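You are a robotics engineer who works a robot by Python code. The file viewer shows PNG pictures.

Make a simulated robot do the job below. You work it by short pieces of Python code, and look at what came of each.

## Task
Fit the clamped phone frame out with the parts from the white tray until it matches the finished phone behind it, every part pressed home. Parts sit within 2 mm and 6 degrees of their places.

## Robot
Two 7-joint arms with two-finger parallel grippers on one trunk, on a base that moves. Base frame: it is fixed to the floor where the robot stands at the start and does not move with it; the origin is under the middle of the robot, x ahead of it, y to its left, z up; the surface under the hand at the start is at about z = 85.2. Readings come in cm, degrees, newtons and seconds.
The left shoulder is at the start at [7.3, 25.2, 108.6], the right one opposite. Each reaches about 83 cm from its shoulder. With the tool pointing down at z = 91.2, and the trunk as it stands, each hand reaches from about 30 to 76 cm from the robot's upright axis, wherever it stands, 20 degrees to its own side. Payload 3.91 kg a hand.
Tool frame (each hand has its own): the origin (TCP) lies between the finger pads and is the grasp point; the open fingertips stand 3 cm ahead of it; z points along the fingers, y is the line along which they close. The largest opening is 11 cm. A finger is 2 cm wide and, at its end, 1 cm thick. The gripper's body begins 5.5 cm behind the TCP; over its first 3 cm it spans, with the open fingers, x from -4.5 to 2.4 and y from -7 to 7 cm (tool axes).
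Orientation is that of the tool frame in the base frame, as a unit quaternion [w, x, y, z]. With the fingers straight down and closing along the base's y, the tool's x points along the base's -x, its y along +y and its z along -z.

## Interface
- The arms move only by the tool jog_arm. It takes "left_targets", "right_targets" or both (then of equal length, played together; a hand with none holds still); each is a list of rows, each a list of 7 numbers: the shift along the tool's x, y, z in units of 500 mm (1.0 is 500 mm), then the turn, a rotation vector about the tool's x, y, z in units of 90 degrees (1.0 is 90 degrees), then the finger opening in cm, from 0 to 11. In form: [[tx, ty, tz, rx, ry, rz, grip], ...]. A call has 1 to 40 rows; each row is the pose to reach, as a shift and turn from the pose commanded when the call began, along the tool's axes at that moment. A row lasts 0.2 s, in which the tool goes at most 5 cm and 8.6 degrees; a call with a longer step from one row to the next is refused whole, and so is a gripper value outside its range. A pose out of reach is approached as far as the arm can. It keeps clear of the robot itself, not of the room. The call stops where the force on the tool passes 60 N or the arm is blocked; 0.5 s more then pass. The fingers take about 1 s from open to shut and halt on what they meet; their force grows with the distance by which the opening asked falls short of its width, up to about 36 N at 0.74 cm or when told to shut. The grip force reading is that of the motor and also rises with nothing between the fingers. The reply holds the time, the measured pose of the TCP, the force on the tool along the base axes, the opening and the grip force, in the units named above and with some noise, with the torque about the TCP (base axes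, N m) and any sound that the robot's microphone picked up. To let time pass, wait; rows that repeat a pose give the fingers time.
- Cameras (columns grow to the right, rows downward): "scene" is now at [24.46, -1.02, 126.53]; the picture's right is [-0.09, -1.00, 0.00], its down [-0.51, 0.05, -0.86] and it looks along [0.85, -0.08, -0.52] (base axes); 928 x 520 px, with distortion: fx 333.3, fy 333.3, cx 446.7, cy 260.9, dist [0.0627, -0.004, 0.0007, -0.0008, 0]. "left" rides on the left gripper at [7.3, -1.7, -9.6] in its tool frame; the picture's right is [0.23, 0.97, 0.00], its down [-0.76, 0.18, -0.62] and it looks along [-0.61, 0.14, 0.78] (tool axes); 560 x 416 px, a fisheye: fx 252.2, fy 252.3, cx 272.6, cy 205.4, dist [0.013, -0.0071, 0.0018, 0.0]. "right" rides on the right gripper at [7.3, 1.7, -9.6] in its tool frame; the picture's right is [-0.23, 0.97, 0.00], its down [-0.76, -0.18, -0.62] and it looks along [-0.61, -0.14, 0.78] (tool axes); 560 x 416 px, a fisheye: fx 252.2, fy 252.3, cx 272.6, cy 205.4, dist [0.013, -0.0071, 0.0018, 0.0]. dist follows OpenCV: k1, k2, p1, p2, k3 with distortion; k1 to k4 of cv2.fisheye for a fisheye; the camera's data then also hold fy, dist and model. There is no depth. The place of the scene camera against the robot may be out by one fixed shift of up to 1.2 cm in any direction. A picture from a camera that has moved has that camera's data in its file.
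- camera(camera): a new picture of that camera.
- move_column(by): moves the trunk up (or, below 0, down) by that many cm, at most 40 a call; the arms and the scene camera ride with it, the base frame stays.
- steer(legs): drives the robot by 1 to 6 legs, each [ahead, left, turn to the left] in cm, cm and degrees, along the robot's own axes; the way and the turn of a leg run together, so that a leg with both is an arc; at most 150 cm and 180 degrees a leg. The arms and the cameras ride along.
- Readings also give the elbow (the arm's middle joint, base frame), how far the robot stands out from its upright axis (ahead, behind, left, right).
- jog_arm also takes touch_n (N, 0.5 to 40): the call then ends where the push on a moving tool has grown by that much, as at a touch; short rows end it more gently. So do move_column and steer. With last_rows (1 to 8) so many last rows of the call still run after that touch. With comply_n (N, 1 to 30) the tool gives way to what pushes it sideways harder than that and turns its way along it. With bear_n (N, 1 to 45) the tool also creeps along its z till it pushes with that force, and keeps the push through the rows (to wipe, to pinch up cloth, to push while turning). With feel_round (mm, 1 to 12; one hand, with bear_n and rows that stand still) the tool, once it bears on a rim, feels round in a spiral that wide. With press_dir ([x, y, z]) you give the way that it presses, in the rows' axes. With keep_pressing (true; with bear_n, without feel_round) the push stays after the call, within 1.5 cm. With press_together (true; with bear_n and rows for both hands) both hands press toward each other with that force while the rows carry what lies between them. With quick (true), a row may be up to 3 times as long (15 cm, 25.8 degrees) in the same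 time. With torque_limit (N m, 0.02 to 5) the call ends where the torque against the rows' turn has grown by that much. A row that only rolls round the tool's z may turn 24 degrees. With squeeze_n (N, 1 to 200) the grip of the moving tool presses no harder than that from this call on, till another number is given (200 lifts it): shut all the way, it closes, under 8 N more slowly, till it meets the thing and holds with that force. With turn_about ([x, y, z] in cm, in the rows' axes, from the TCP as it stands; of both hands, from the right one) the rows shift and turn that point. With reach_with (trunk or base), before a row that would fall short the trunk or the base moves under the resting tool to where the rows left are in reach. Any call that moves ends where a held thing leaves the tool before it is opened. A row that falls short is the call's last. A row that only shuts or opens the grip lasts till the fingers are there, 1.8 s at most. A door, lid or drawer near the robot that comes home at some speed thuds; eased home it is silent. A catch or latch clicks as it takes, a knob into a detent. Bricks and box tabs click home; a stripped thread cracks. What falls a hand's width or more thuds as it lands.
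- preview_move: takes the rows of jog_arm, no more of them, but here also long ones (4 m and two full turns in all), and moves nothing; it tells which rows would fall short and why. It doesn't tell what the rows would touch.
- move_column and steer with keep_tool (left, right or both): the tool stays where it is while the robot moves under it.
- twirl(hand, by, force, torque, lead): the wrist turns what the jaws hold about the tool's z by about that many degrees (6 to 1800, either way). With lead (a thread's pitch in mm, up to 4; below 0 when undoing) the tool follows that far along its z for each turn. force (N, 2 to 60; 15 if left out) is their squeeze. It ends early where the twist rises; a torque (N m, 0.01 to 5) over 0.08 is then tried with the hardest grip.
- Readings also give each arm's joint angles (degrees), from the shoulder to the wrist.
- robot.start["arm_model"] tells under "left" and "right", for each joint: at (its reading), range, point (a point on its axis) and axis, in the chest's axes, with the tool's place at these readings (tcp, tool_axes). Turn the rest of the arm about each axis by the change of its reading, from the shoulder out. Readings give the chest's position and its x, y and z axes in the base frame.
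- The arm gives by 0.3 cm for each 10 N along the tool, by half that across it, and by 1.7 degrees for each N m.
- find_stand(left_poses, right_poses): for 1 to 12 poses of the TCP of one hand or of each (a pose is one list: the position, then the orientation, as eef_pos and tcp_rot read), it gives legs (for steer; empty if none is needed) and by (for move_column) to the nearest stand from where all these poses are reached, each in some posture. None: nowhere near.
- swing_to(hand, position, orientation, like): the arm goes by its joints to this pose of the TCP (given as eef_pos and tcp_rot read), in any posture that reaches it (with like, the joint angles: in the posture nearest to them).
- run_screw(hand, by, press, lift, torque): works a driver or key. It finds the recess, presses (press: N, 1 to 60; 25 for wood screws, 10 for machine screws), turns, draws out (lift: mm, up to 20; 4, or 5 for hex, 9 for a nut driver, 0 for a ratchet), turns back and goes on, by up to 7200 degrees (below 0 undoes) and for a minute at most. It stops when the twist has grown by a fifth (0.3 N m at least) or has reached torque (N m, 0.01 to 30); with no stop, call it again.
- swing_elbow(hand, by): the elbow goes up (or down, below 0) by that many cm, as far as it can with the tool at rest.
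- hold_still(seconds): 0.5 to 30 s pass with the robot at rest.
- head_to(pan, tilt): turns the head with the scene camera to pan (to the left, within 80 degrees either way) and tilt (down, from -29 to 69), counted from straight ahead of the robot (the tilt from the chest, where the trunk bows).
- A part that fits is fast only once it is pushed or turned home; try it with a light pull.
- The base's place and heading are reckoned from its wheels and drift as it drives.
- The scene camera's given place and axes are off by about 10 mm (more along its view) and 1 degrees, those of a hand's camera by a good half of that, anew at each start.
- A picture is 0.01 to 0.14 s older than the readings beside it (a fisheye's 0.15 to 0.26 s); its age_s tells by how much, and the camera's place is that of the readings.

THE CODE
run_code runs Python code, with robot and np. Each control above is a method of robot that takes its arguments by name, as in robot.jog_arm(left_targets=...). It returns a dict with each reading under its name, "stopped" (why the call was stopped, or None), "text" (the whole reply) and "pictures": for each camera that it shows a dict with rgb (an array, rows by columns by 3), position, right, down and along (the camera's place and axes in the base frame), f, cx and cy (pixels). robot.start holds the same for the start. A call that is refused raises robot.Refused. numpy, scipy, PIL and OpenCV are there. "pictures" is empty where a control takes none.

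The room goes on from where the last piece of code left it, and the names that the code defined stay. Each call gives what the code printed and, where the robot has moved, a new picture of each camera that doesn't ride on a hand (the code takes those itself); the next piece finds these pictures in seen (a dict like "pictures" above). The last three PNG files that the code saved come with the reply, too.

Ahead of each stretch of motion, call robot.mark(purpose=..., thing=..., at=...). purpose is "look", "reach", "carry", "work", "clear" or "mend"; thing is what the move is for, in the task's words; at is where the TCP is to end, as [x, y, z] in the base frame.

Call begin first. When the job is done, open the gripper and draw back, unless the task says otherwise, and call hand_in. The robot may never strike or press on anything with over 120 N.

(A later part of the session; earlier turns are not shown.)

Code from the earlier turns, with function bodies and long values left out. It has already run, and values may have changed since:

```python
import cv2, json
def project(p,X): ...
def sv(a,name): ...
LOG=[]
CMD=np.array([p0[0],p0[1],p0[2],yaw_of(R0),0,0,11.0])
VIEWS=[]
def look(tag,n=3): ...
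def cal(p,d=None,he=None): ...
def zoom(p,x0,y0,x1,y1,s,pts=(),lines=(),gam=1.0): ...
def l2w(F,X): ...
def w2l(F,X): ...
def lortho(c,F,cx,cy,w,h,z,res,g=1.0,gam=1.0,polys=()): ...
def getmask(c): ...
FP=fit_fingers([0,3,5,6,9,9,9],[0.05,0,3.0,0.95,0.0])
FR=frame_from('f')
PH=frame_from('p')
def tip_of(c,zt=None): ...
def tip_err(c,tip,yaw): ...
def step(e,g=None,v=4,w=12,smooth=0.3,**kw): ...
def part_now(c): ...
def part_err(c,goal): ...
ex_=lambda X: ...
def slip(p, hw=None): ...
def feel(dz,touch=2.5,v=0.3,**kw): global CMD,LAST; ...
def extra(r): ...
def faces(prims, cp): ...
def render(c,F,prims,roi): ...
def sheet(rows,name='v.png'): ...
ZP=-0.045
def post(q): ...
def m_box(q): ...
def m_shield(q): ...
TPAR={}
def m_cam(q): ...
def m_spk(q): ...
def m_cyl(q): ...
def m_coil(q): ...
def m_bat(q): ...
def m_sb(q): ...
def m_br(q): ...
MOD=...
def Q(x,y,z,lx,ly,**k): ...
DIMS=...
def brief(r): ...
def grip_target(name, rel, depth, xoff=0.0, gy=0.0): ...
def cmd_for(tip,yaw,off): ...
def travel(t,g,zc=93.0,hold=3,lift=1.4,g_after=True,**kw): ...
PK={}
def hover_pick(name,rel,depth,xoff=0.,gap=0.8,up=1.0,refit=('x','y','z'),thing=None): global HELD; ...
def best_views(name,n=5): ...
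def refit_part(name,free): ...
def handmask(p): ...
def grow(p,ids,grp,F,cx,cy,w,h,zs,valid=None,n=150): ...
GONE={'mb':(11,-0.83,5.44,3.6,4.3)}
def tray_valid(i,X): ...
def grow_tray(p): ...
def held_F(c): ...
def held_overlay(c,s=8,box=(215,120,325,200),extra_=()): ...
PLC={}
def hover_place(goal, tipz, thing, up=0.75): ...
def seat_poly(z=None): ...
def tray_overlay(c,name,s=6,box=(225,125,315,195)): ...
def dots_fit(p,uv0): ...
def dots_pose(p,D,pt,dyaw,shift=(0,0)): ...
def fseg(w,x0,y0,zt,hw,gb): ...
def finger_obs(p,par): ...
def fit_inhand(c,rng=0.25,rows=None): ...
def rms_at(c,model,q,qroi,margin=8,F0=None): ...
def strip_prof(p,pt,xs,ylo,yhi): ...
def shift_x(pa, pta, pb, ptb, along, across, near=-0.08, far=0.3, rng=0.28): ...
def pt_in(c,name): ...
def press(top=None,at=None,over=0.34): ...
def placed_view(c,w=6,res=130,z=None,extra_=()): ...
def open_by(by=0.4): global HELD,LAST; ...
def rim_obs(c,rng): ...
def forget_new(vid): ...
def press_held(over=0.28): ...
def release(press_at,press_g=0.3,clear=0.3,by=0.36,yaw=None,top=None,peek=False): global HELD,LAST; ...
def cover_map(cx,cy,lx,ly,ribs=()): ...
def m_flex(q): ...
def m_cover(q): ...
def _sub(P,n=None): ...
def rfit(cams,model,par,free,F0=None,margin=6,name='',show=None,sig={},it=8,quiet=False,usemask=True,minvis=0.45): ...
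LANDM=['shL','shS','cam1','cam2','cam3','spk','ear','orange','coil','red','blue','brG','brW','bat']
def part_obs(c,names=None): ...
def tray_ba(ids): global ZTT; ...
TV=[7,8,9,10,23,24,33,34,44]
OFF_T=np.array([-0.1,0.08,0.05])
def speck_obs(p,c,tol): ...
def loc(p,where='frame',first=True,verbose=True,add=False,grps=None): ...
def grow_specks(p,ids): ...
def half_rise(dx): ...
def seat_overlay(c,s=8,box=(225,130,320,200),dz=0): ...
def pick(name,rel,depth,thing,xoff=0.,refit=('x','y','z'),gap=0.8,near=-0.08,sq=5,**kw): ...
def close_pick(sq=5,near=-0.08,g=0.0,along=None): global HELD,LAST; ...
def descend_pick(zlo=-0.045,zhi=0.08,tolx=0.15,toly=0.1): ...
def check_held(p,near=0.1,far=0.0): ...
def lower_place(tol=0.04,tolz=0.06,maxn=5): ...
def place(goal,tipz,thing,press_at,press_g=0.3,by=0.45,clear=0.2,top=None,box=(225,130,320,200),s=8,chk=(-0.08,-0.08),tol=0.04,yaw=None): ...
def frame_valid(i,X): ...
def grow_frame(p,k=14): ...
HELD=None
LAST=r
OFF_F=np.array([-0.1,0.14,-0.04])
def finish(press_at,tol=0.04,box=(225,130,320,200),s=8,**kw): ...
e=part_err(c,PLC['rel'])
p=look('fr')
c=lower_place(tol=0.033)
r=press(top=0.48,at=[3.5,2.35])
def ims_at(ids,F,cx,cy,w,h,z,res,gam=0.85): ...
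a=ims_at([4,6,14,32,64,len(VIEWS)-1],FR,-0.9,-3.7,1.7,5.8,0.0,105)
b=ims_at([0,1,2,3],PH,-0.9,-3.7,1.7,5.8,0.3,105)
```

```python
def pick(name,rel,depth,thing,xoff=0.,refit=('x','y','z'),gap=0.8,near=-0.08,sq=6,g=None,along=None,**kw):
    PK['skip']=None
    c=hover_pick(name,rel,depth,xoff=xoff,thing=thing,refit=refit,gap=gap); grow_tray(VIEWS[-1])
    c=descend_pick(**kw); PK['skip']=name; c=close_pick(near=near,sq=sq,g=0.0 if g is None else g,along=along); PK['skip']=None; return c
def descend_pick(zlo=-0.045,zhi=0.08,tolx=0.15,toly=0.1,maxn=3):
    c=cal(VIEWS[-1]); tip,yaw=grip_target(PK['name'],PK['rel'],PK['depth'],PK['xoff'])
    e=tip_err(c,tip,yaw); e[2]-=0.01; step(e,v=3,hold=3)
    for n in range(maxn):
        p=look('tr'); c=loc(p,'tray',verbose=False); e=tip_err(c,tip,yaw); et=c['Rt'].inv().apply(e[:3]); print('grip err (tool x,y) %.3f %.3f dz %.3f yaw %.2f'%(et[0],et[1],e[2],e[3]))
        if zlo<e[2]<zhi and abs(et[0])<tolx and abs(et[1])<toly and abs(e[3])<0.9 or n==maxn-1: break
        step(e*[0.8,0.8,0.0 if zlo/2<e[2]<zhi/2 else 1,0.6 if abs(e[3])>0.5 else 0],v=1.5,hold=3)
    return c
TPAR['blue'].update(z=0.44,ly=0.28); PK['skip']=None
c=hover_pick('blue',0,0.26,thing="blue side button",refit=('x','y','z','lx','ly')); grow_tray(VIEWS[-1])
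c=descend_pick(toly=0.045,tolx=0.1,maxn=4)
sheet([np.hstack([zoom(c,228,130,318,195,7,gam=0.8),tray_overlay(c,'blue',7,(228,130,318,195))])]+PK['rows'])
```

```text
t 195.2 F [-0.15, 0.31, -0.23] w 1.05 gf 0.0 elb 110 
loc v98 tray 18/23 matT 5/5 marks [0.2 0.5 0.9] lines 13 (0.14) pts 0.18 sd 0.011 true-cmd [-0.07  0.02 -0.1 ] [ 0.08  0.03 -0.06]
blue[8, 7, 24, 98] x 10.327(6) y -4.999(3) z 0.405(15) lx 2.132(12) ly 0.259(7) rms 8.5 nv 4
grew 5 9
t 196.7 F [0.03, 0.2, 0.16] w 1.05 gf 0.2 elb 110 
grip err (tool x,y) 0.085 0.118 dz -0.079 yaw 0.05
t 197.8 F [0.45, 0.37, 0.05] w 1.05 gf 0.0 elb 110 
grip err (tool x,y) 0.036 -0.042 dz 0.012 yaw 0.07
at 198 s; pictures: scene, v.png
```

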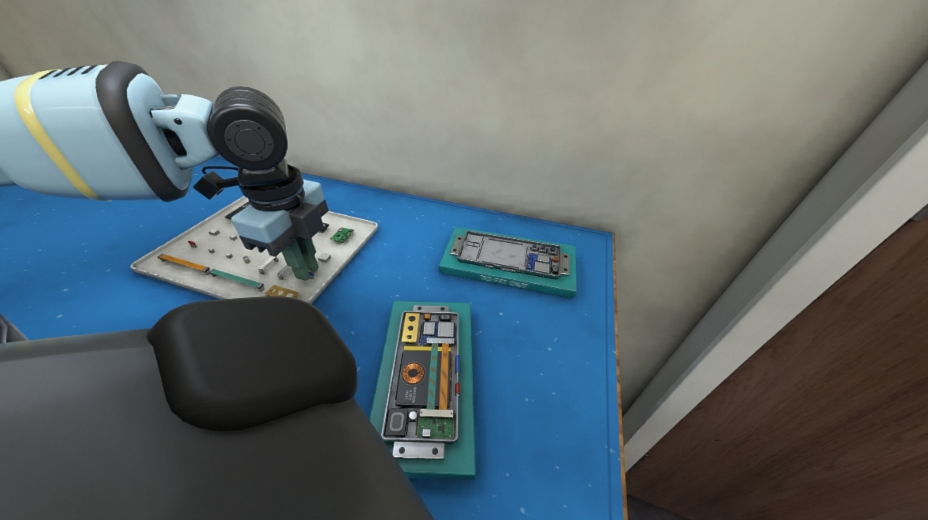

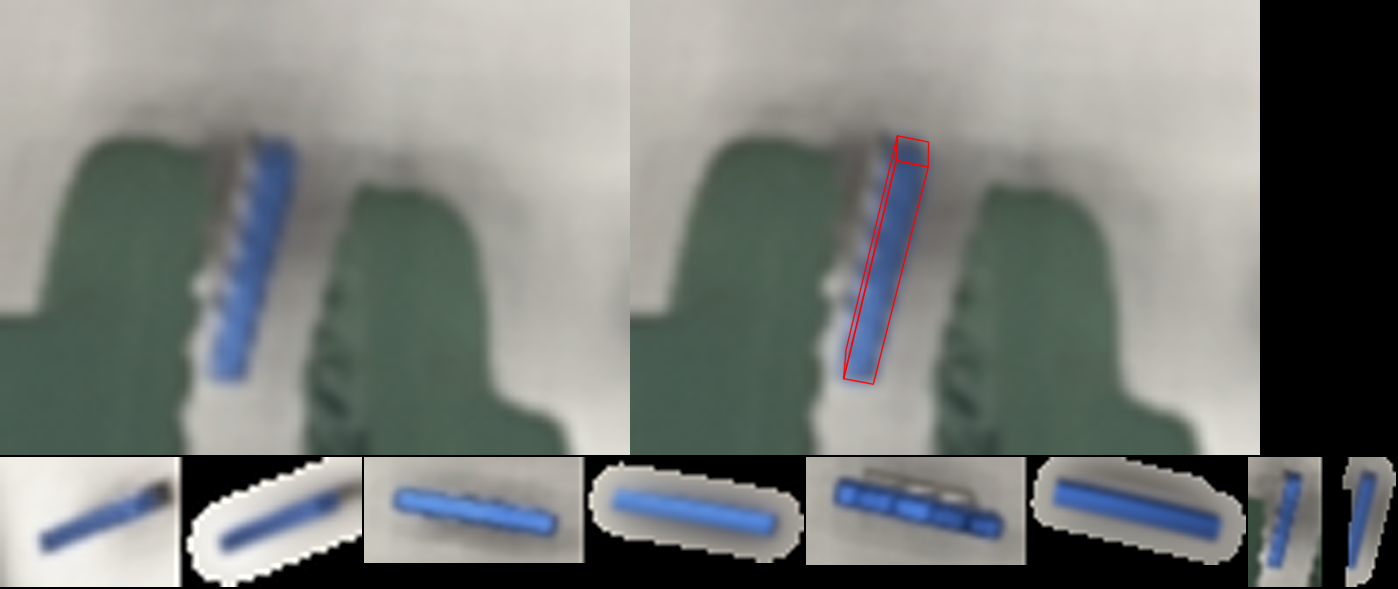

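```python
PK['skip']='blue'; c=close_pick(sq=6,near=0.45); PK['skip']=None
sv(np.hstack([zoom(c,240,135,300,195,10,gam=0.8),held_overlay(c,10,(240,135,300,195))]),'v.png')
```

```text
t 199.3 F [-0.13, 0.18, -0.03] w 0.3 gf 7.7 elb 110 
pre [ 0.096 -0.024  2.928] closed [ 0.095 -0.024  2.928]
shift 0.01 ncc 0.55
depth 0.272
at 199 s; pictures: scene, v.png
```

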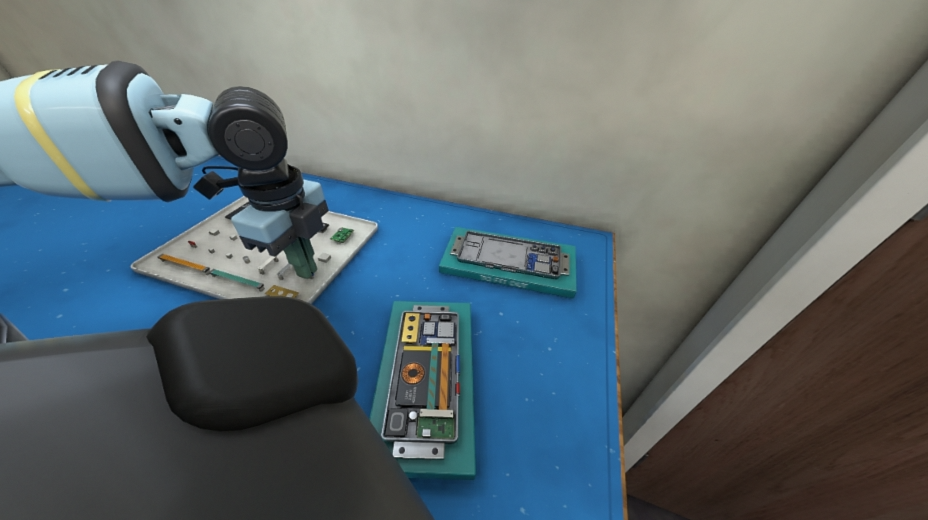

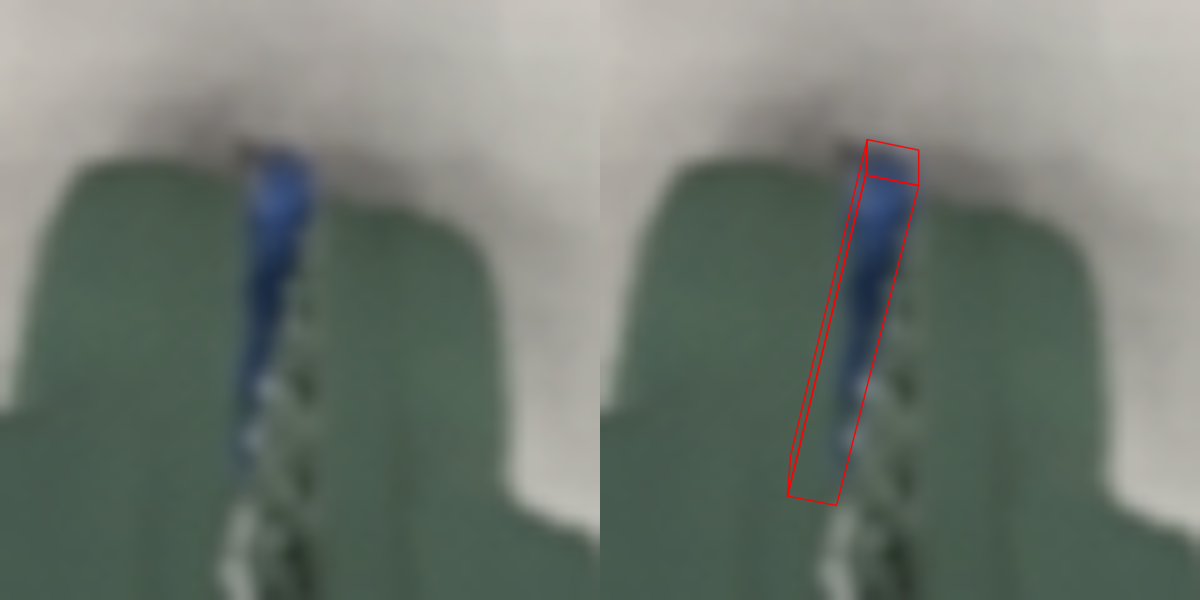

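```python
HELD['pt'][0]=0.078
c=hover_place([0.365,-3.775,0.33,0],0.0,"blue side button",up=0.95)
PLC['rel'][2]=0.86; PLC['stage']=0.0
c=lower_place(tol=0.035)
sv(np.hstack([zoom(c,235,125,305,195,9,gam=0.8),held_overlay(c,9,(235,125,305,195),extra_=[seat_poly(-0.12),seat_poly(0.34)])]),'v.png')
```

```text
t 202.6 F [0.07, 0.08, -0.19] w 0.29 gf 7.7 elb 106 
release top z 0.34, drop 0.01
loc v102 frame 11/14 mat 13/14 marks [0.1 0.4] lines 35 (0.08) pts 0.16 sd 0.008 true-cmd [-0.04  0.08 -0.07] [-0.16 -0.22 -0.13]
part at [ 0.403 -3.679  1.262 -0.127] err [-0.038 -0.096 -0.922  0.127] tip z 0.990 tilt [-0.26  -0.076]
   off [ 0.001 -0.025  0.026 -0.141] tip z 0.614 Fz 0.57
at 204 s; pictures: scene, v.png
```

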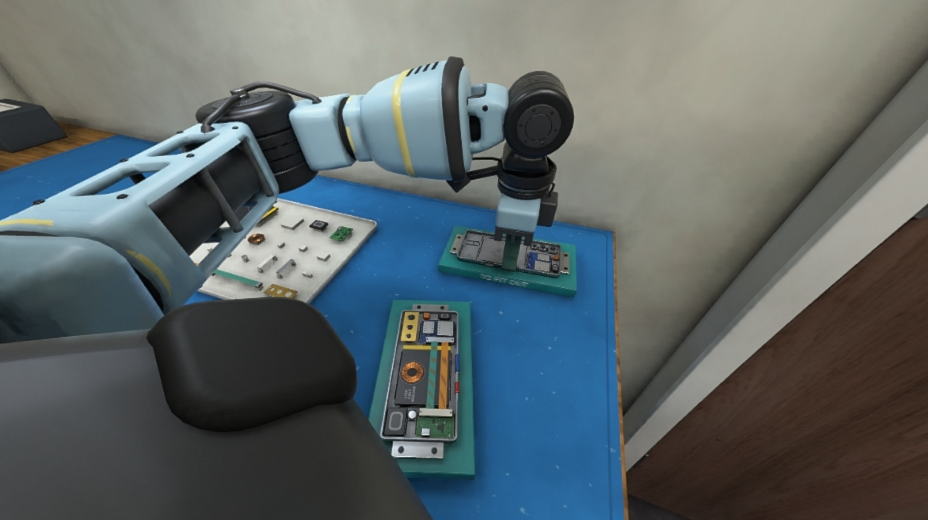

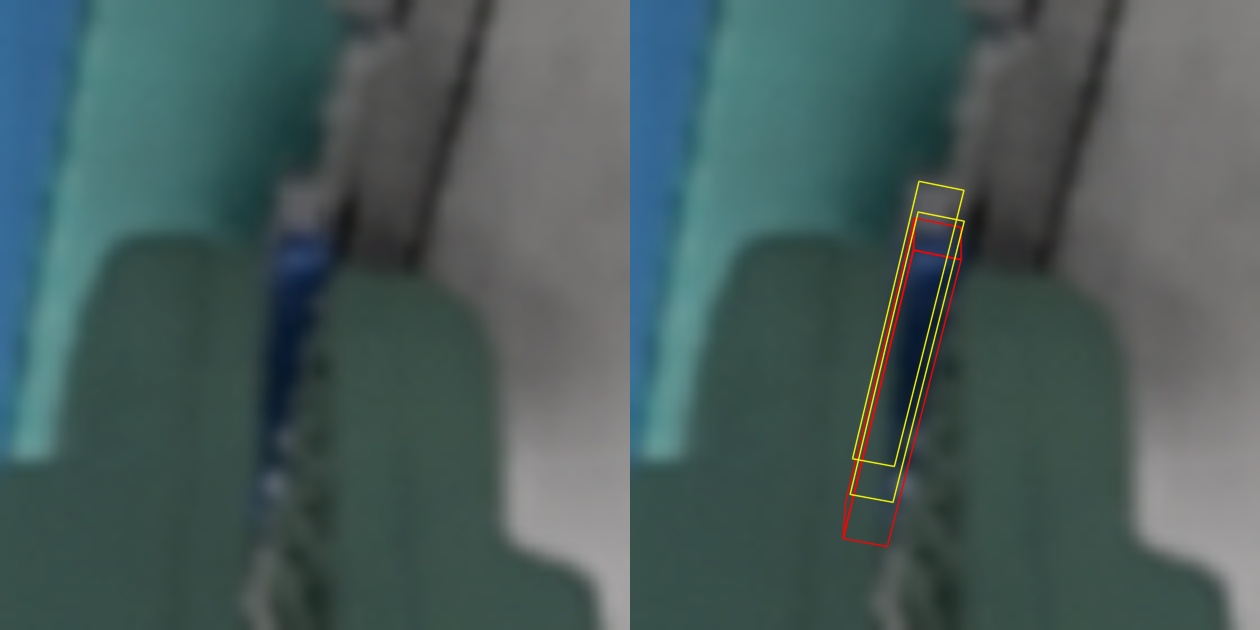

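```python
PLC['rel'][2]=0.47
c=lower_place(tol=0.04,maxn=3); now=part_now(c)
if np.abs(now-PLC['rel'])[:2].max()<0.045 and LAST['left_mean force'][2]<1.2:
    r=press_held(0.3); c=cal(VIEWS[-1])
sv(np.hstack([zoom(c,235,125,305,195,9,gam=0.8),held_overlay(c,9,(235,125,305,195),extra_=[seat_poly(-0.12)])]),'v.png')
```

```text
off [ 0.03  -0.041 -0.058 -0.145] tip z 0.140 Fz 0.0 
   off [ 0.03  -0.035 -0.042 -0.145] tip z 0.156 Fz 0.48 
   off [ 0.031 -0.034  0.06  -0.161] tip z 0.258 Fz 0.18 
t 209.1 F [-0.08, -1.45, 6.11] w 0.29 gf 8.4 elb 106 
pressed: part [ 0.41  -3.819  0.336 -0.175] tip z 0.064 HEARD None
slip [-0.019  0.01  -0.   ] ncc 0.79
at 209 s; pictures: scene, v.png
```

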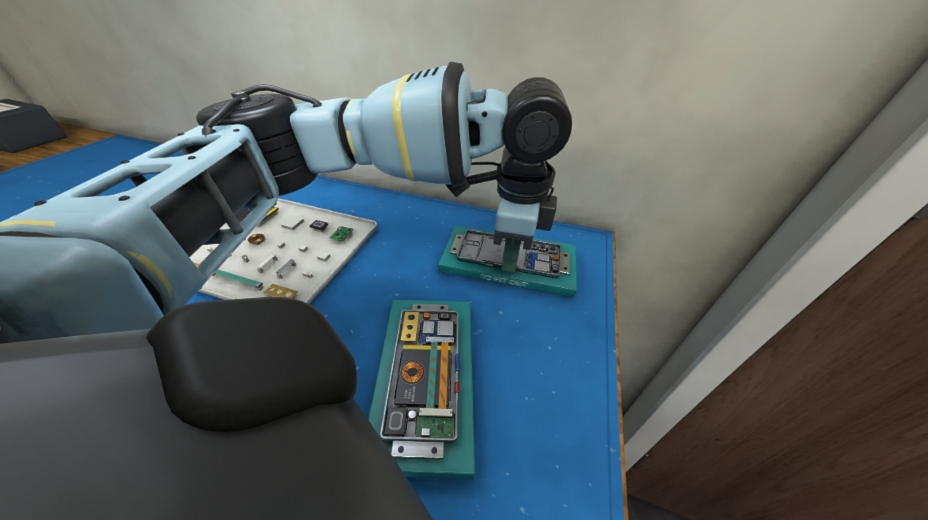

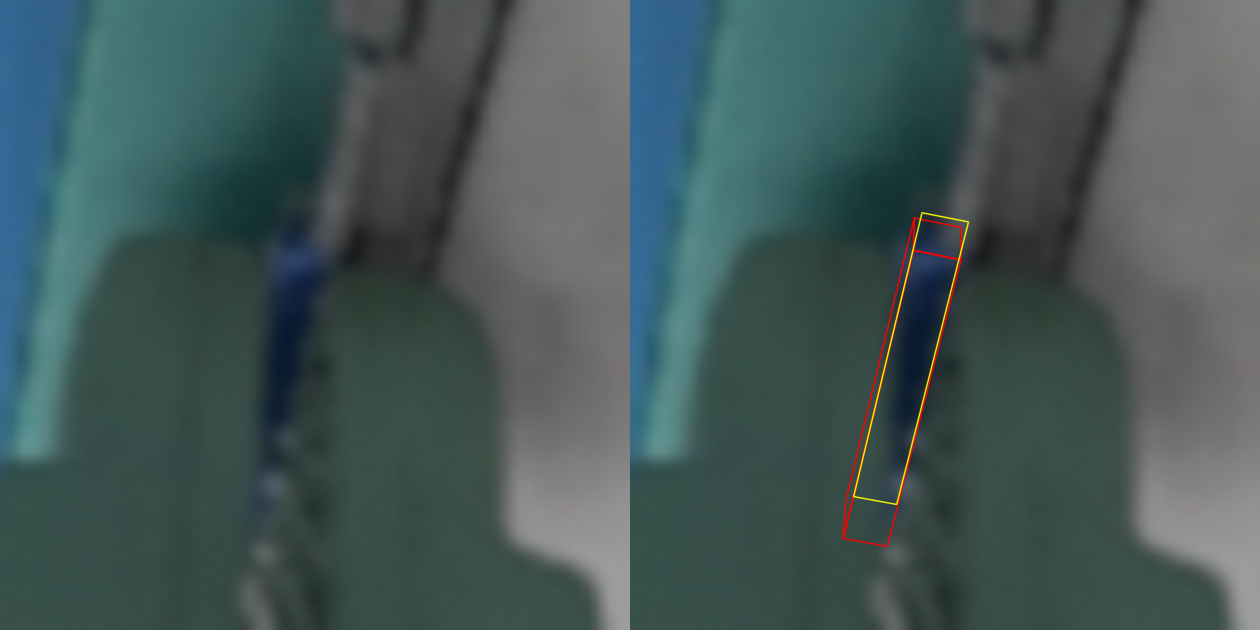

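```python
PLC['rel'][2]=0.35
e=part_err(c,PLC['rel']); e[2]=0.3; e[3]=0; e[:2]*=0.6; step(e,v=1.2,hold=3)
p=look('fr'); c=loc(p,verbose=False); print((part_now(c)-PLC['rel']).round(3))
print(finish([0.37,-3.78],tol=0.06,by=0.5,clear=0.2,press_g=0.0,box=(235,125,305,195),s=9))
```

```text
part at [ 0.41  -3.819  0.336 -0.175] err [-0.045  0.044  0.014  0.175] tip z 0.064 tilt [-0.453 -0.193]
t 210.4 F [-0.23, -0.61, 0.58] w 0.29 gf 7.1 elb 106 
[-0.023  0.033 -0.01  -0.131]
t 211.8 F [-0.13, 0.0, 0.1] w 0.78 gf 0.1 elb 106 
after opening: picture shift 0.04 (= drop 0.07) ncc 0.68 tip moved [ 0.    -0.005  0.002]
t 213.7 F [-0.24, -0.1, -0.13] w 0.0 gf 28.2 elb 107 
tip [ 0.333 -3.736  0.705]
True
at 214 s; pictures: scene, v.png
```

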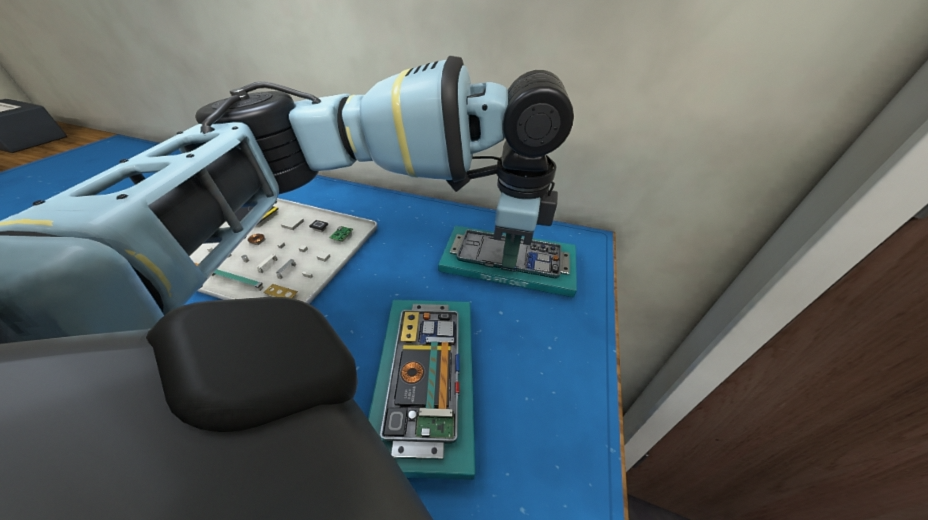

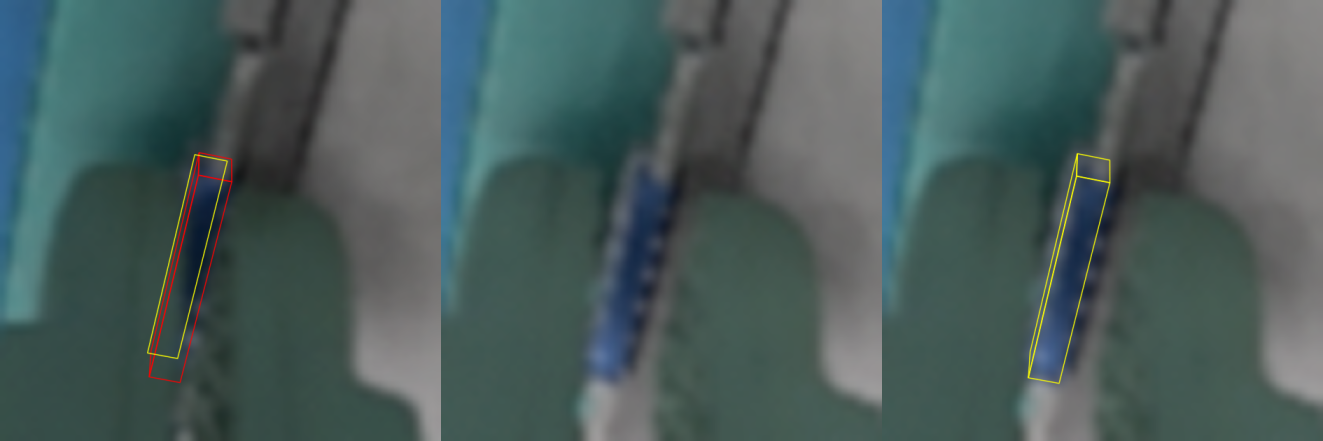

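```python
for k,v in TPAR.items(): print(k, {a:(round(float(b),3) if np.ndim(b)==0 else '..') for a,b in v.items()})
print(DIMS)
print(GONE)
print({k:v.__name__ for k,v in MOD.items()})
```

```text
shL {'x': 10.074, 'y': -0.505, 'yaw': -0.64, 'z': 0.156, 'lx': 2.192, 'ly': 1.93, 'px': 1.711, 'py': 1.575, 'n': 5.0, 'pitch': 0.4, 'dy': 0.748, 'rms': 6.593}
shS {'x': -11.885, 'y': -1.279, 'z': 0.15, 'lx': 1.733, 'ly': 1.411, 'yaw': -0.64, 'px': 0.845, 'py': 1.026, 'n': 4.0, 'pitch': 0.4, 'dy': 0.45, 'rms': 5.778}
cam1 {'x': 5.699, 'y': 0.025, 'z': 0.375, 'lx': 1.387, 'ly': 1.357, 'yaw': -0.64, 'px': 1.313, 'py': 1.07, 'zl': 0.604, 'dl': 0.762, 'rms': 9.13, 'sd': '..'}
cam2 {'x': -7.699, 'y': -1.318, 'z': 0.383, 'lx': 0.995, 'ly': 1.089, 'yaw': -0.64, 'px': 0.412, 'py': 0.731, 'zl': 0.571, 'dl': 0.624, 'rms': 9.502, 'sd': '..'}
cam3 {'x': -4.712, 'y': -5.342, 'z': 0.38, 'lx': 0.92, 'ly': 0.89, 'yaw': -0.64, 'px': 0.427, 'py': 0.569, 'zl': 0.6, 'dl': 0.464, 'rms': 6.564, 'sd': '..'}
spk {'x': 4.661, 'y': 6.008, 'z': 0.412, 'lx': 2.507, 'ly': 1.894, 'yaw': -0.64, 'px': 1.941, 'py': 1.164, 'rx': 1.74, 'ry': 1.256, 'rr': 0.4, 'rw': 0.15, 'rms': 5.856}
ear {'x': 1.701, 'y': -0.428, 'z': 0.346, 'lx': 0.773, 'ly': 1.424, 'yaw': -0.64, 'px': 0.521, 'py': 1.111, 'rx': 0.592, 'ry': 1.012, 'rr': 0.2, 'rw': 0.14, 'rms': 8.217, 'sd': '..'}
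orange {'x': -8.154, 'y': -5.313, 'z': 0.39, 'lx': 0.653, 'ly': 0.644, 'yaw': -0.64, 'px': 0.4, 'py': 0.4, 'rms': 9.874, 'sd': '..'}
vib {'x': -0.995, 'y': -5.37, 'z': 0.154, 'lx': 0.622, 'ly': 0.8, 'yaw': -0.64, 'px': 0.507, 'py': 0.527, 'rms': 5.344}
coil {'x': -3.085, 'y': -0.678, 'z': 0.017, 'lx': 2.594, 'ly': 2.5, 'yaw': -0.64, 'px': 1.8, 'py': 1.8, 'di': 1.074, 'rms': 13.431}
bat {'x': -9.316, 'y': 5.166, 'z': 0.325, 'lx': 7.156, 'ly': 5.733, 'yaw': -0.64, 'px': 5.0, 'py': 4.0, 'sw': 0.58, 'rms': 14.618}
sb {'x': 9.586, 'y': 5.39, 'z': 0.213, 'lx': 2.495, 'ly': 3.474, 'yaw': -0.64, 'px': 1.9, 'py': 2.8, 'ux': -0.875, 'uy': 1.046, 'uz': 0.32, 'rms': 13.656}
blue {'x': 10.327, 'y': -4.999, 'z': 0.405, 'lx': 2.132, 'ly': 0.259, 'yaw': -0.64, 'px': 1.6, 'py': 0.2, 'rms': 8.467, 'sd': '..'}
red {'x': -11.952, 'y': -5.278, 'z': 0.357, 'lx': 1.134, 'ly': 0.272, 'yaw': -0.64, 'px': 0.9, 'py': 0.2, 'rms': 6.51}
brG {'x': 6.615, 'y': -5.167, 'z': 0.421, 'lx': 0.679, 'ly': 3.266, 'yaw': -0.64, 'px': 0.5, 'py': 0.3, 'pd': 1.55, 'lw': 0.3, 't': 0.08, 'dy': 1.55, 'rms': 7.206}
brW {'x': 3.005, 'y': -5.141, 'z': 0.399, 'lx': 0.725, 'ly': 3.348, 'yaw': -0.64, 'px': 0.5, 'py': 0.3, 'pd': 1.55, 'lw': 0.3, 't': 0.08, 'dy': 1.55, 'rms': 8.204}
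orflex {'x': -8.795, 'y': -9.462, 'z': 0.315, 'lx': 9.406, 'ly': 0.733, 'yaw': -0.64, 'px': 0.35, 'py': 0.6, 'cl': 0.536, 'cw': 0.85, 't': 0.06, 'rms': 11.962}
teal {'x': 1.105, 'y': -9.422, 'z': 0.549, 'lx': 9.468, 'ly': 0.824, 'yaw': -0.64, 'px': 0.35, 'py': 0.6, 'cl': 0.591, 'cw': 0.85, 't': 0.06, 'rms': 20.08}
{'shL': (2.22, 2.0), 'shS': (1.8, 1.4), 'cam1': (1.4, 1.4), 'cam2': (1.1, 1.1), 'cam3': (0.9, 0.9), 'spk': (2.55, 1.95), 'ear': (0.8, 1.47), 'orange': (0.7, 0.7), 'vib': (0.8, 0.8), 'coil': (2.6, 2.6), 'bat': (7.2, 5.75), 'sb': (2.6, 3.7), 'blue': (2.2, 0.3), 'red': (1.2, 0.3), 'brG': (0.73, 3.45), 'brW': (0.73, 3.45), 'teal': (9.4, 0.82), 'orflex': (9.4, 0.82), 'cover': (4.5, 1.86)}
{'mb': (11, -0.83, 5.44, 3.6, 4.3), 'shL': (26, 10.079454222966163, -0.6178815182672028, 2.22, 2.0), 'shS': (35, -11.88852638267102, -1.459298536537685, 1.8, 1.4), 'orange': (47, -8.153901367231667, -5.313427636386854, 0.7, 0.7), 'ear': (58, 1.700774015384354, -0.4282695100700322, 0.8, 1.47), 'cam1': (68, 5.6985260471914305, 0.02489926222354403, 1.4, 1.4), 'cam2': (79, -7.699413037137421, -1.317699958961378, 1.1, 1.1), 'cam3': (90, -4.7117149273387176, -5.3418660941679645, 0.9, 0.9), 'blue': (101, 10.327247864665367, -4.998866602924489, 2.2, 0.3)}
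{'shL': 'm_shield', 'shS': 'm_shield', 'cam1': 'm_cam', 'cam2': 'm_cam', 'cam3': 'm_cam', 'spk': 'm_spk', 'ear': 'm_spk', 'orange': 'm_box', 'vib': 'm_cyl', 'coil': 'm_coil', 'bat': 'm_bat', 'sb': 'm_sb', 'blue': 'm_box', 'red': 'm_box', 'brG': 'm_br', 'brW': 'm_br', 'teal': 'm_flex', 'orflex': 'm_flex', 'cover': 'm_cover'}
at 214 s; pictures: none, as the robot has not moved
```

```python
print(LANDM); print(TV); print(OFF_T,OFF_F,FP,ZP)
p=look('fr'); c=loc(p); print(w2l(FR,tip_of(c)))
sv(cv2.resize(p['rgb'],None,fx=2,fy=2,interpolation=cv2.INTER_CUBIC),'a.png')
sv(seat_overlay(c,6,(215,120,335,215)),'b.png')
s=robot.camera(camera='scene')['pictures']['scene']; sv(s['rgb'],'c.png')
```

```text
['shL', 'shS', 'cam1', 'cam2', 'cam3', 'spk', 'ear', 'orange', 'coil', 'red', 'blue', 'brG', 'brW', 'bat']
[7, 8, 9, 10, 23, 24, 33, 34, 44, 54, 66, 77, 85, 98]
[-0.1   0.08  0.05] [-0.1   0.14 -0.04] [0.06  0.018 3.2   0.95  0.09 ] -0.045
loc v111 frame 12/15 mat 12/14 marks [0.1 0.5] lines 36 (0.08) pts 0.09 sd 0.006 true-cmd [-0.09  0.09 -0.05] [-0.19 -0.23 -0.14]
[ 0.332 -3.736  0.705]
at 214 s; pictures: a.png, b.png, c.png
```

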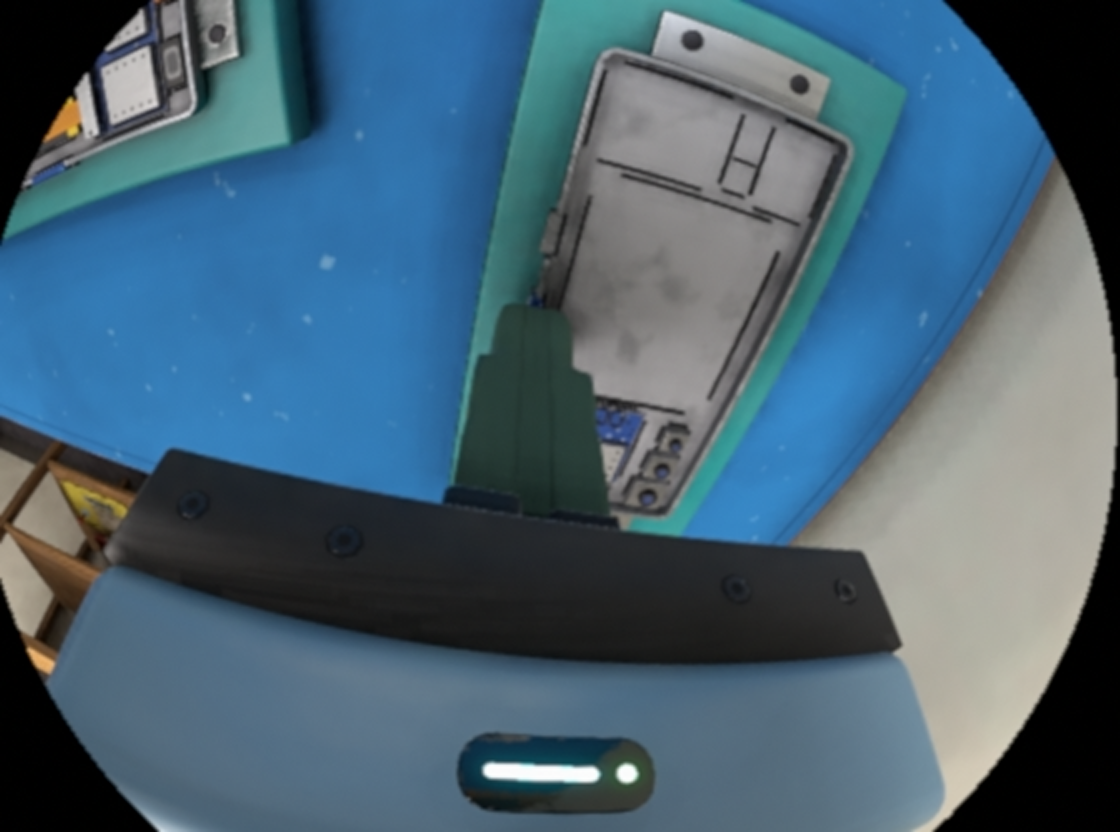

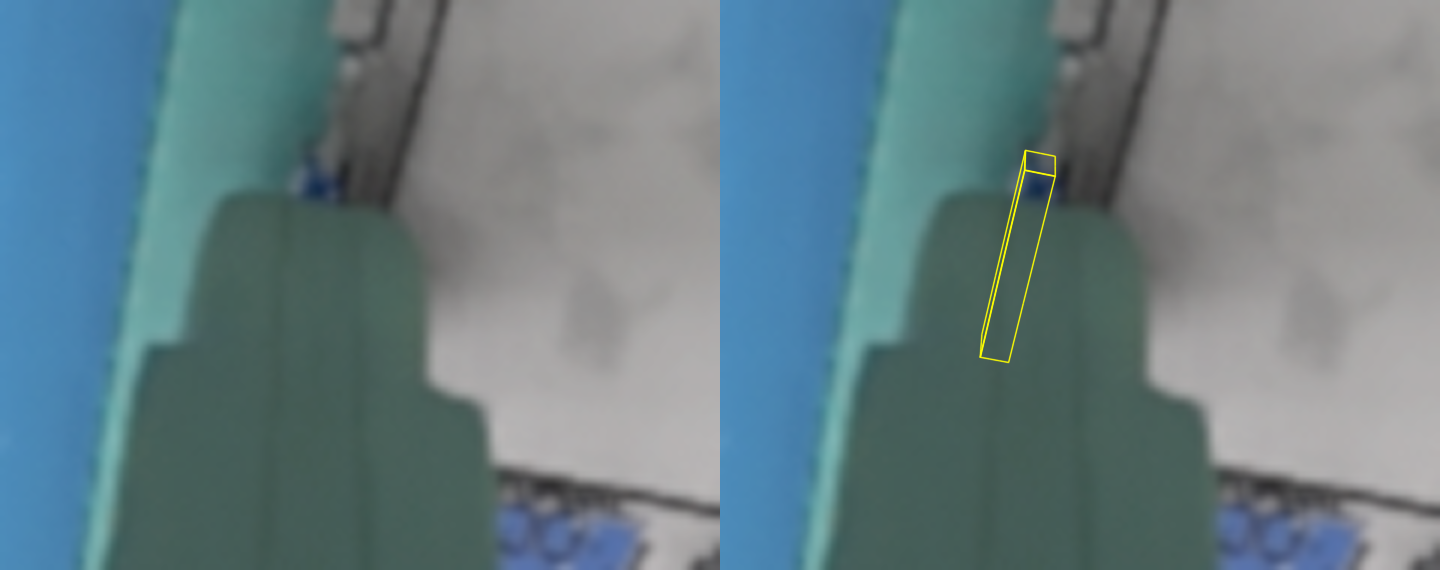

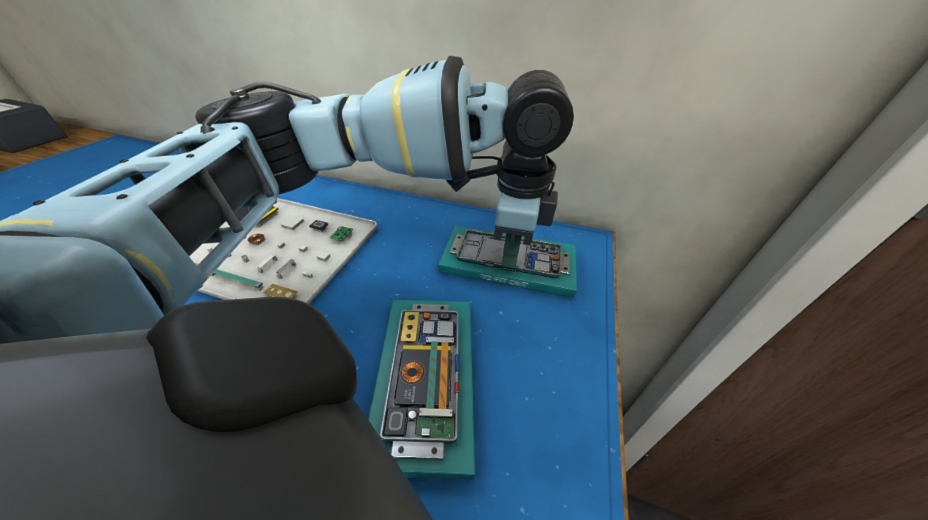

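```python
robot.mark(purpose="work",thing="blue side button",at=[float(CMD[0]),float(CMD[1]),float(CMD[2]-0.36)])
r=press(top=0.35,at=[0.37,-3.77]); print(r['text'])
```

```text
t 215.4 F [0.72, -1.27, 6.2] w 0.0 gf 27.7 elb 106 ['heard: snap']
pressed: tip [ 0.453 -3.784  0.324] M [-0.03, 0.04, 0.02] HEARD snap
t: 215.4
left_eef_pos: [60.34, -28.46, 90.79]
left_tcp_rot: [0.005, 0.822, 0.569, 0.0]
left_wrist_force: [0.8, -0.6, 5.1]
left_mean force: [0.72, -1.27, 6.2]
left_moment: [-0.03, 0.04, 0.02]
left_width: 0.0
left_grip_force: 27.7
left_joint angles: [115.0, 54.5, -78.4, 102.4, 87.5, -96.9, -8.2]
left_elbow: [63.96, 2.2, 106.34]
right_eef_pos: [15.51, -45.08, 118.63]
right_tcp_rot: [0.0, 0.462, 0.887, 0.001]
right_wrist_force: [-0.3, -0.1, -0.2]
right_mean force: [0.0, -0.45, 0.01]
right_moment: [-0.02, -0.02, 0.0]
right_width: 11.01
right_grip_force: 0.1
right_joint angles: [151.3, 35.1, -73.6, 101.5, -56.0, 115.4, -102.1]
right_elbow: [-10.27, -53.44, 123.16]
left joints allow a turn about the tool's z of: [160.0, -180.0]
trunk travel left (down, up): [-34.5, 16.9]
robot x, y, heading: [5.84, -3.55, -54.9]
stands out: [58.0, 30.8, 57.8, 49.3]
chest position: [8.95, -7.58, 108.96]
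chest axes: [[0.49, -0.7008, -0.5185], [0.8196, 0.5729, 0.0002], [0.2969, -0.425, 0.8551]]
head pan, tilt: [50.0, 42.0]
heard: snap
at 215 s; pictures: scene
```

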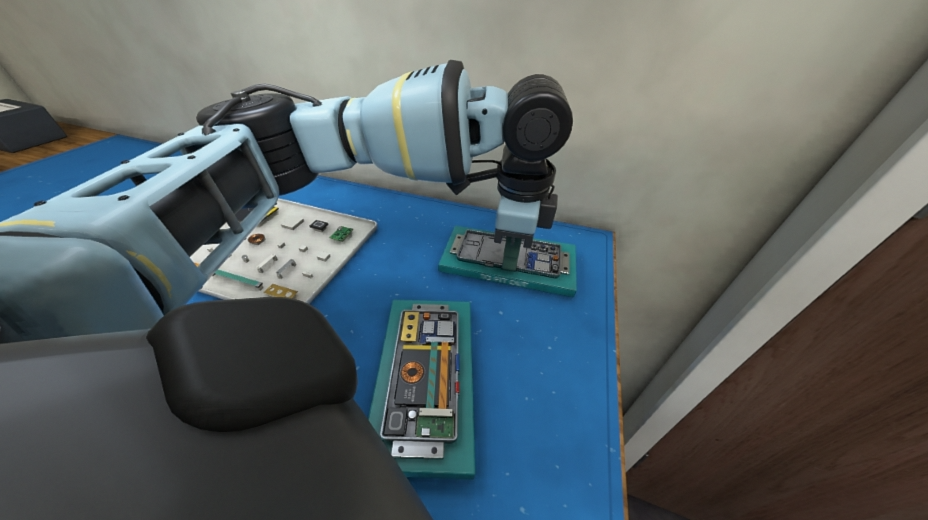

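```python
cover_map(0.37,-3.77,2.2,0.3); 
ids=[v['id'] for v in VIEWS if v['tag']=='fr' and 'd' in v]
rows=[];sel=[]
for i in ids:
    c=cal(VIEWS[i]); pos=w2l(FR,c['position'])
    if all(np.linalg.norm(pos-q)>2.0 for _,q in sel): sel.append((i,pos))
ims=[]
for i,pos in sel:
    c=cal(VIEWS[i]); uv=project(c,l2w(FR,np.array([[-2.63,-3.77,0.1]])))[0].round().astype(int)
    if not(30<uv[0]<530 and 25<uv[1]<390): continue
    if getmask(c)[uv[1],uv[0]]==0: continue
    print(i,pos.round(1),uv)
    im=zoom(c,uv[0]-24,uv[1]-24,uv[0]+24,uv[1]+24,8,gam=0.8); cv2.putText(im,str(i),(5,20),0,0.7,(255,0,0),2); ims.append(im)
ims=ims[:12]
while len(ims)%4: ims.append(np.zeros_like(ims[0]))
sheet([np.hstack(ims[i:i+4]) for i in range(0,len(ims),4)])
```

```text
4 [-4.7 -0.1 17.3] [215  63]
6 [-1.6 -6.4 15.2] [281  79]
12 [ 5.8 -8.7 13.3] [386 155]
91 [-3.6  1.  13.9] [179  38]
102 [-6.9 -5.  13.8] [275 114]
at 215 s; pictures: v.png
```

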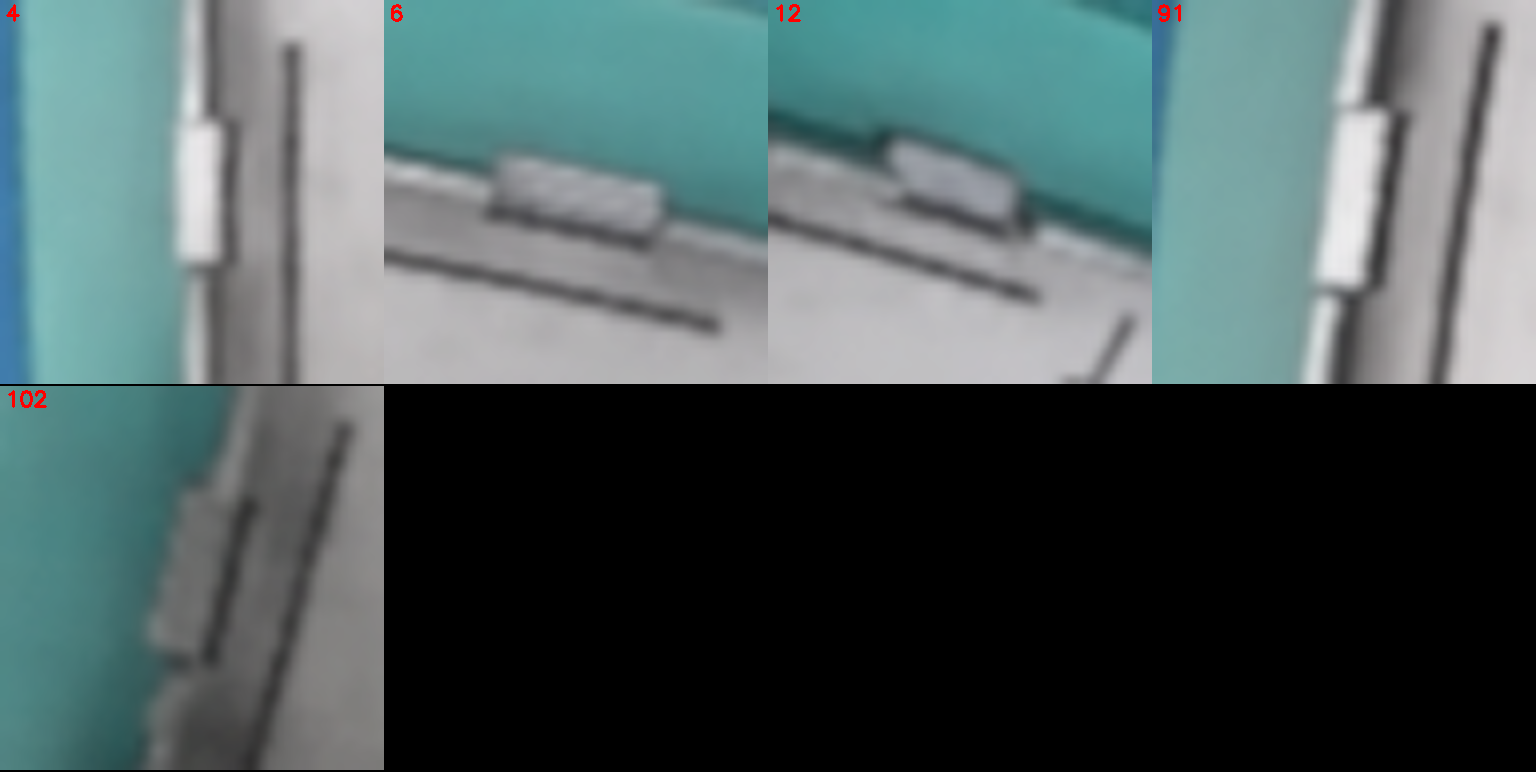

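```python
grow_frame(VIEWS[-1])
print([ (l['t'],l['left_width']) for l in LOG[-16:]])
TPAR['red'].update(z=0.405,lx=1.14,ly=0.26)
rows=[]; TPAR['red']=rfit([cal(VIEWS[i]) for i in best_views('red')[:-1]],MOD['red'],TPAR['red'],('x','y'),name='red',show=rows) or TPAR['red']
PK['skip']=None
c=hover_pick('red',0,0.21,xoff=0.5,thing='red side button',gap=0.8); grow_tray(VIEWS[-1])
sheet([tray_overlay(c,'red',8,(225,115,325,195))]+PK['rows'])
```

```text
grew frame 12
[(189.8, 0.26), (191.5, 0.26), (195.2, 1.05), (196.7, 1.05), (197.8, 1.05), (199.3, 0.3), (202.6, 0.29), (203.9, 0.29), (205.2, 0.29), (206.3, 0.29), (207.4, 0.29), (209.1, 0.29), (210.4, 0.29), (211.8, 0.78), (213.7, 0.0), (215.4, 0.0)]
red    x -11.941(6) y -5.266(4) rms 9.1 nv 4
t 219.9 F [0.21, -0.11, -0.03] w 1.09 gf 0.0 elb 110 
loc v113 tray 7/13 matT 20/24 marks [0.7 0.5] lines 5 (0.12) pts 0.19 sd 0.008 true-cmd [-0.31  0.04  0.03] [-0.04 -0.14  0.11]
red[44, 77, 85, 34, 113] x -11.944(5) y -5.269(3) z 0.395(16) rms 8.8 nv 5
grew 2 0
at 220 s; pictures: scene, v.png
```

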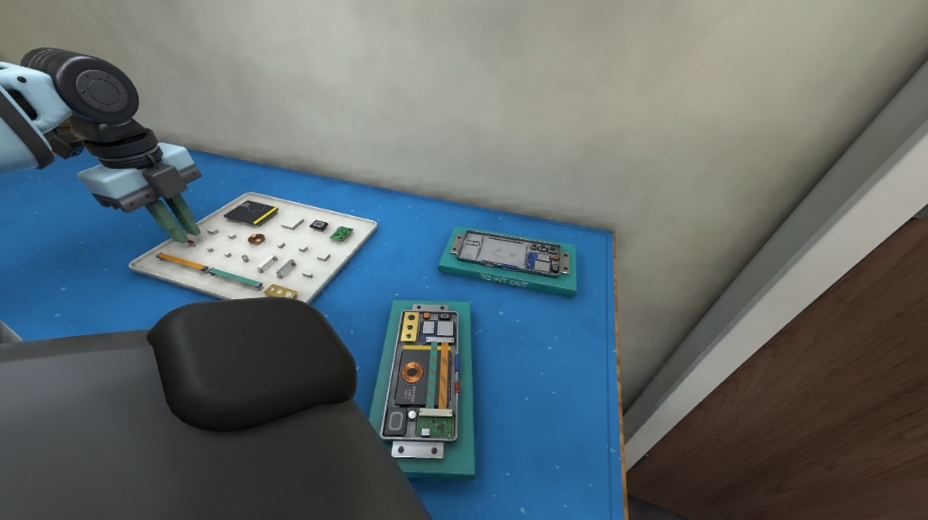

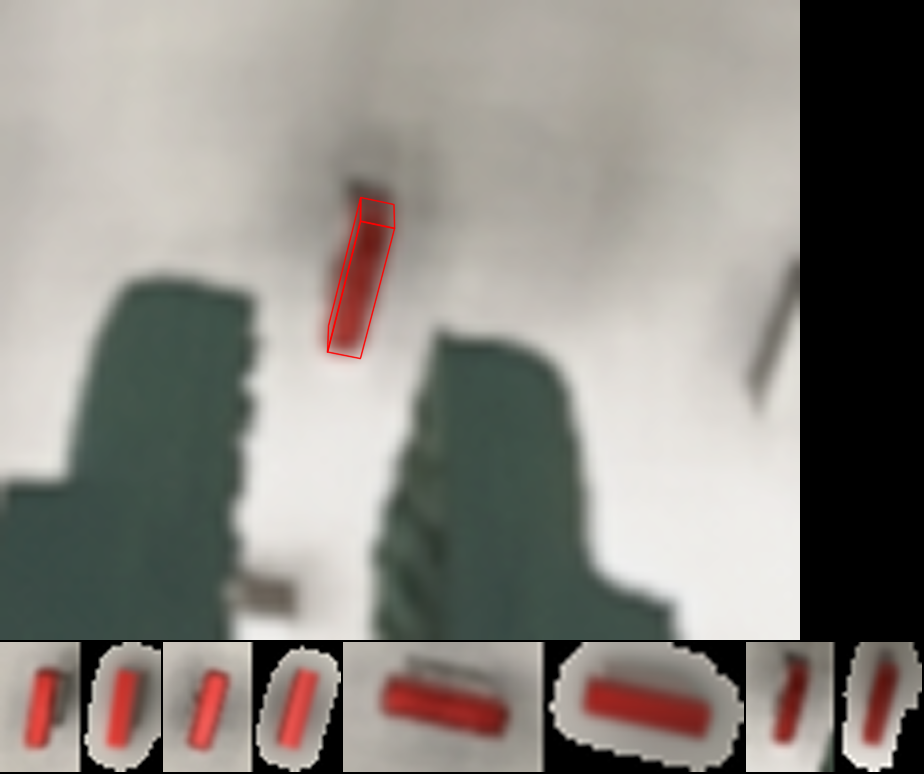

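```python
c=descend_pick(toly=0.05,tolx=0.15)
sv(tray_overlay(c,'red',10,(230,125,320,195)),'v.png')
q=rfit([c],MOD['red'],TPAR['red'],('x','y'),name='red',minvis=0.1); print(pt_in(c,'red'))
```

```text
t 221.4 F [-0.12, 0.02, 0.28] w 1.09 gf 0.1 elb 109 
grip err (tool x,y) -0.061 -0.021 dz -0.027 yaw -0.11
red    x -11.974(11) y -5.283(9) rms 6.1 nv 1
[ 0.499 -0.002  3.017]
at 221 s; pictures: scene, v.png
```

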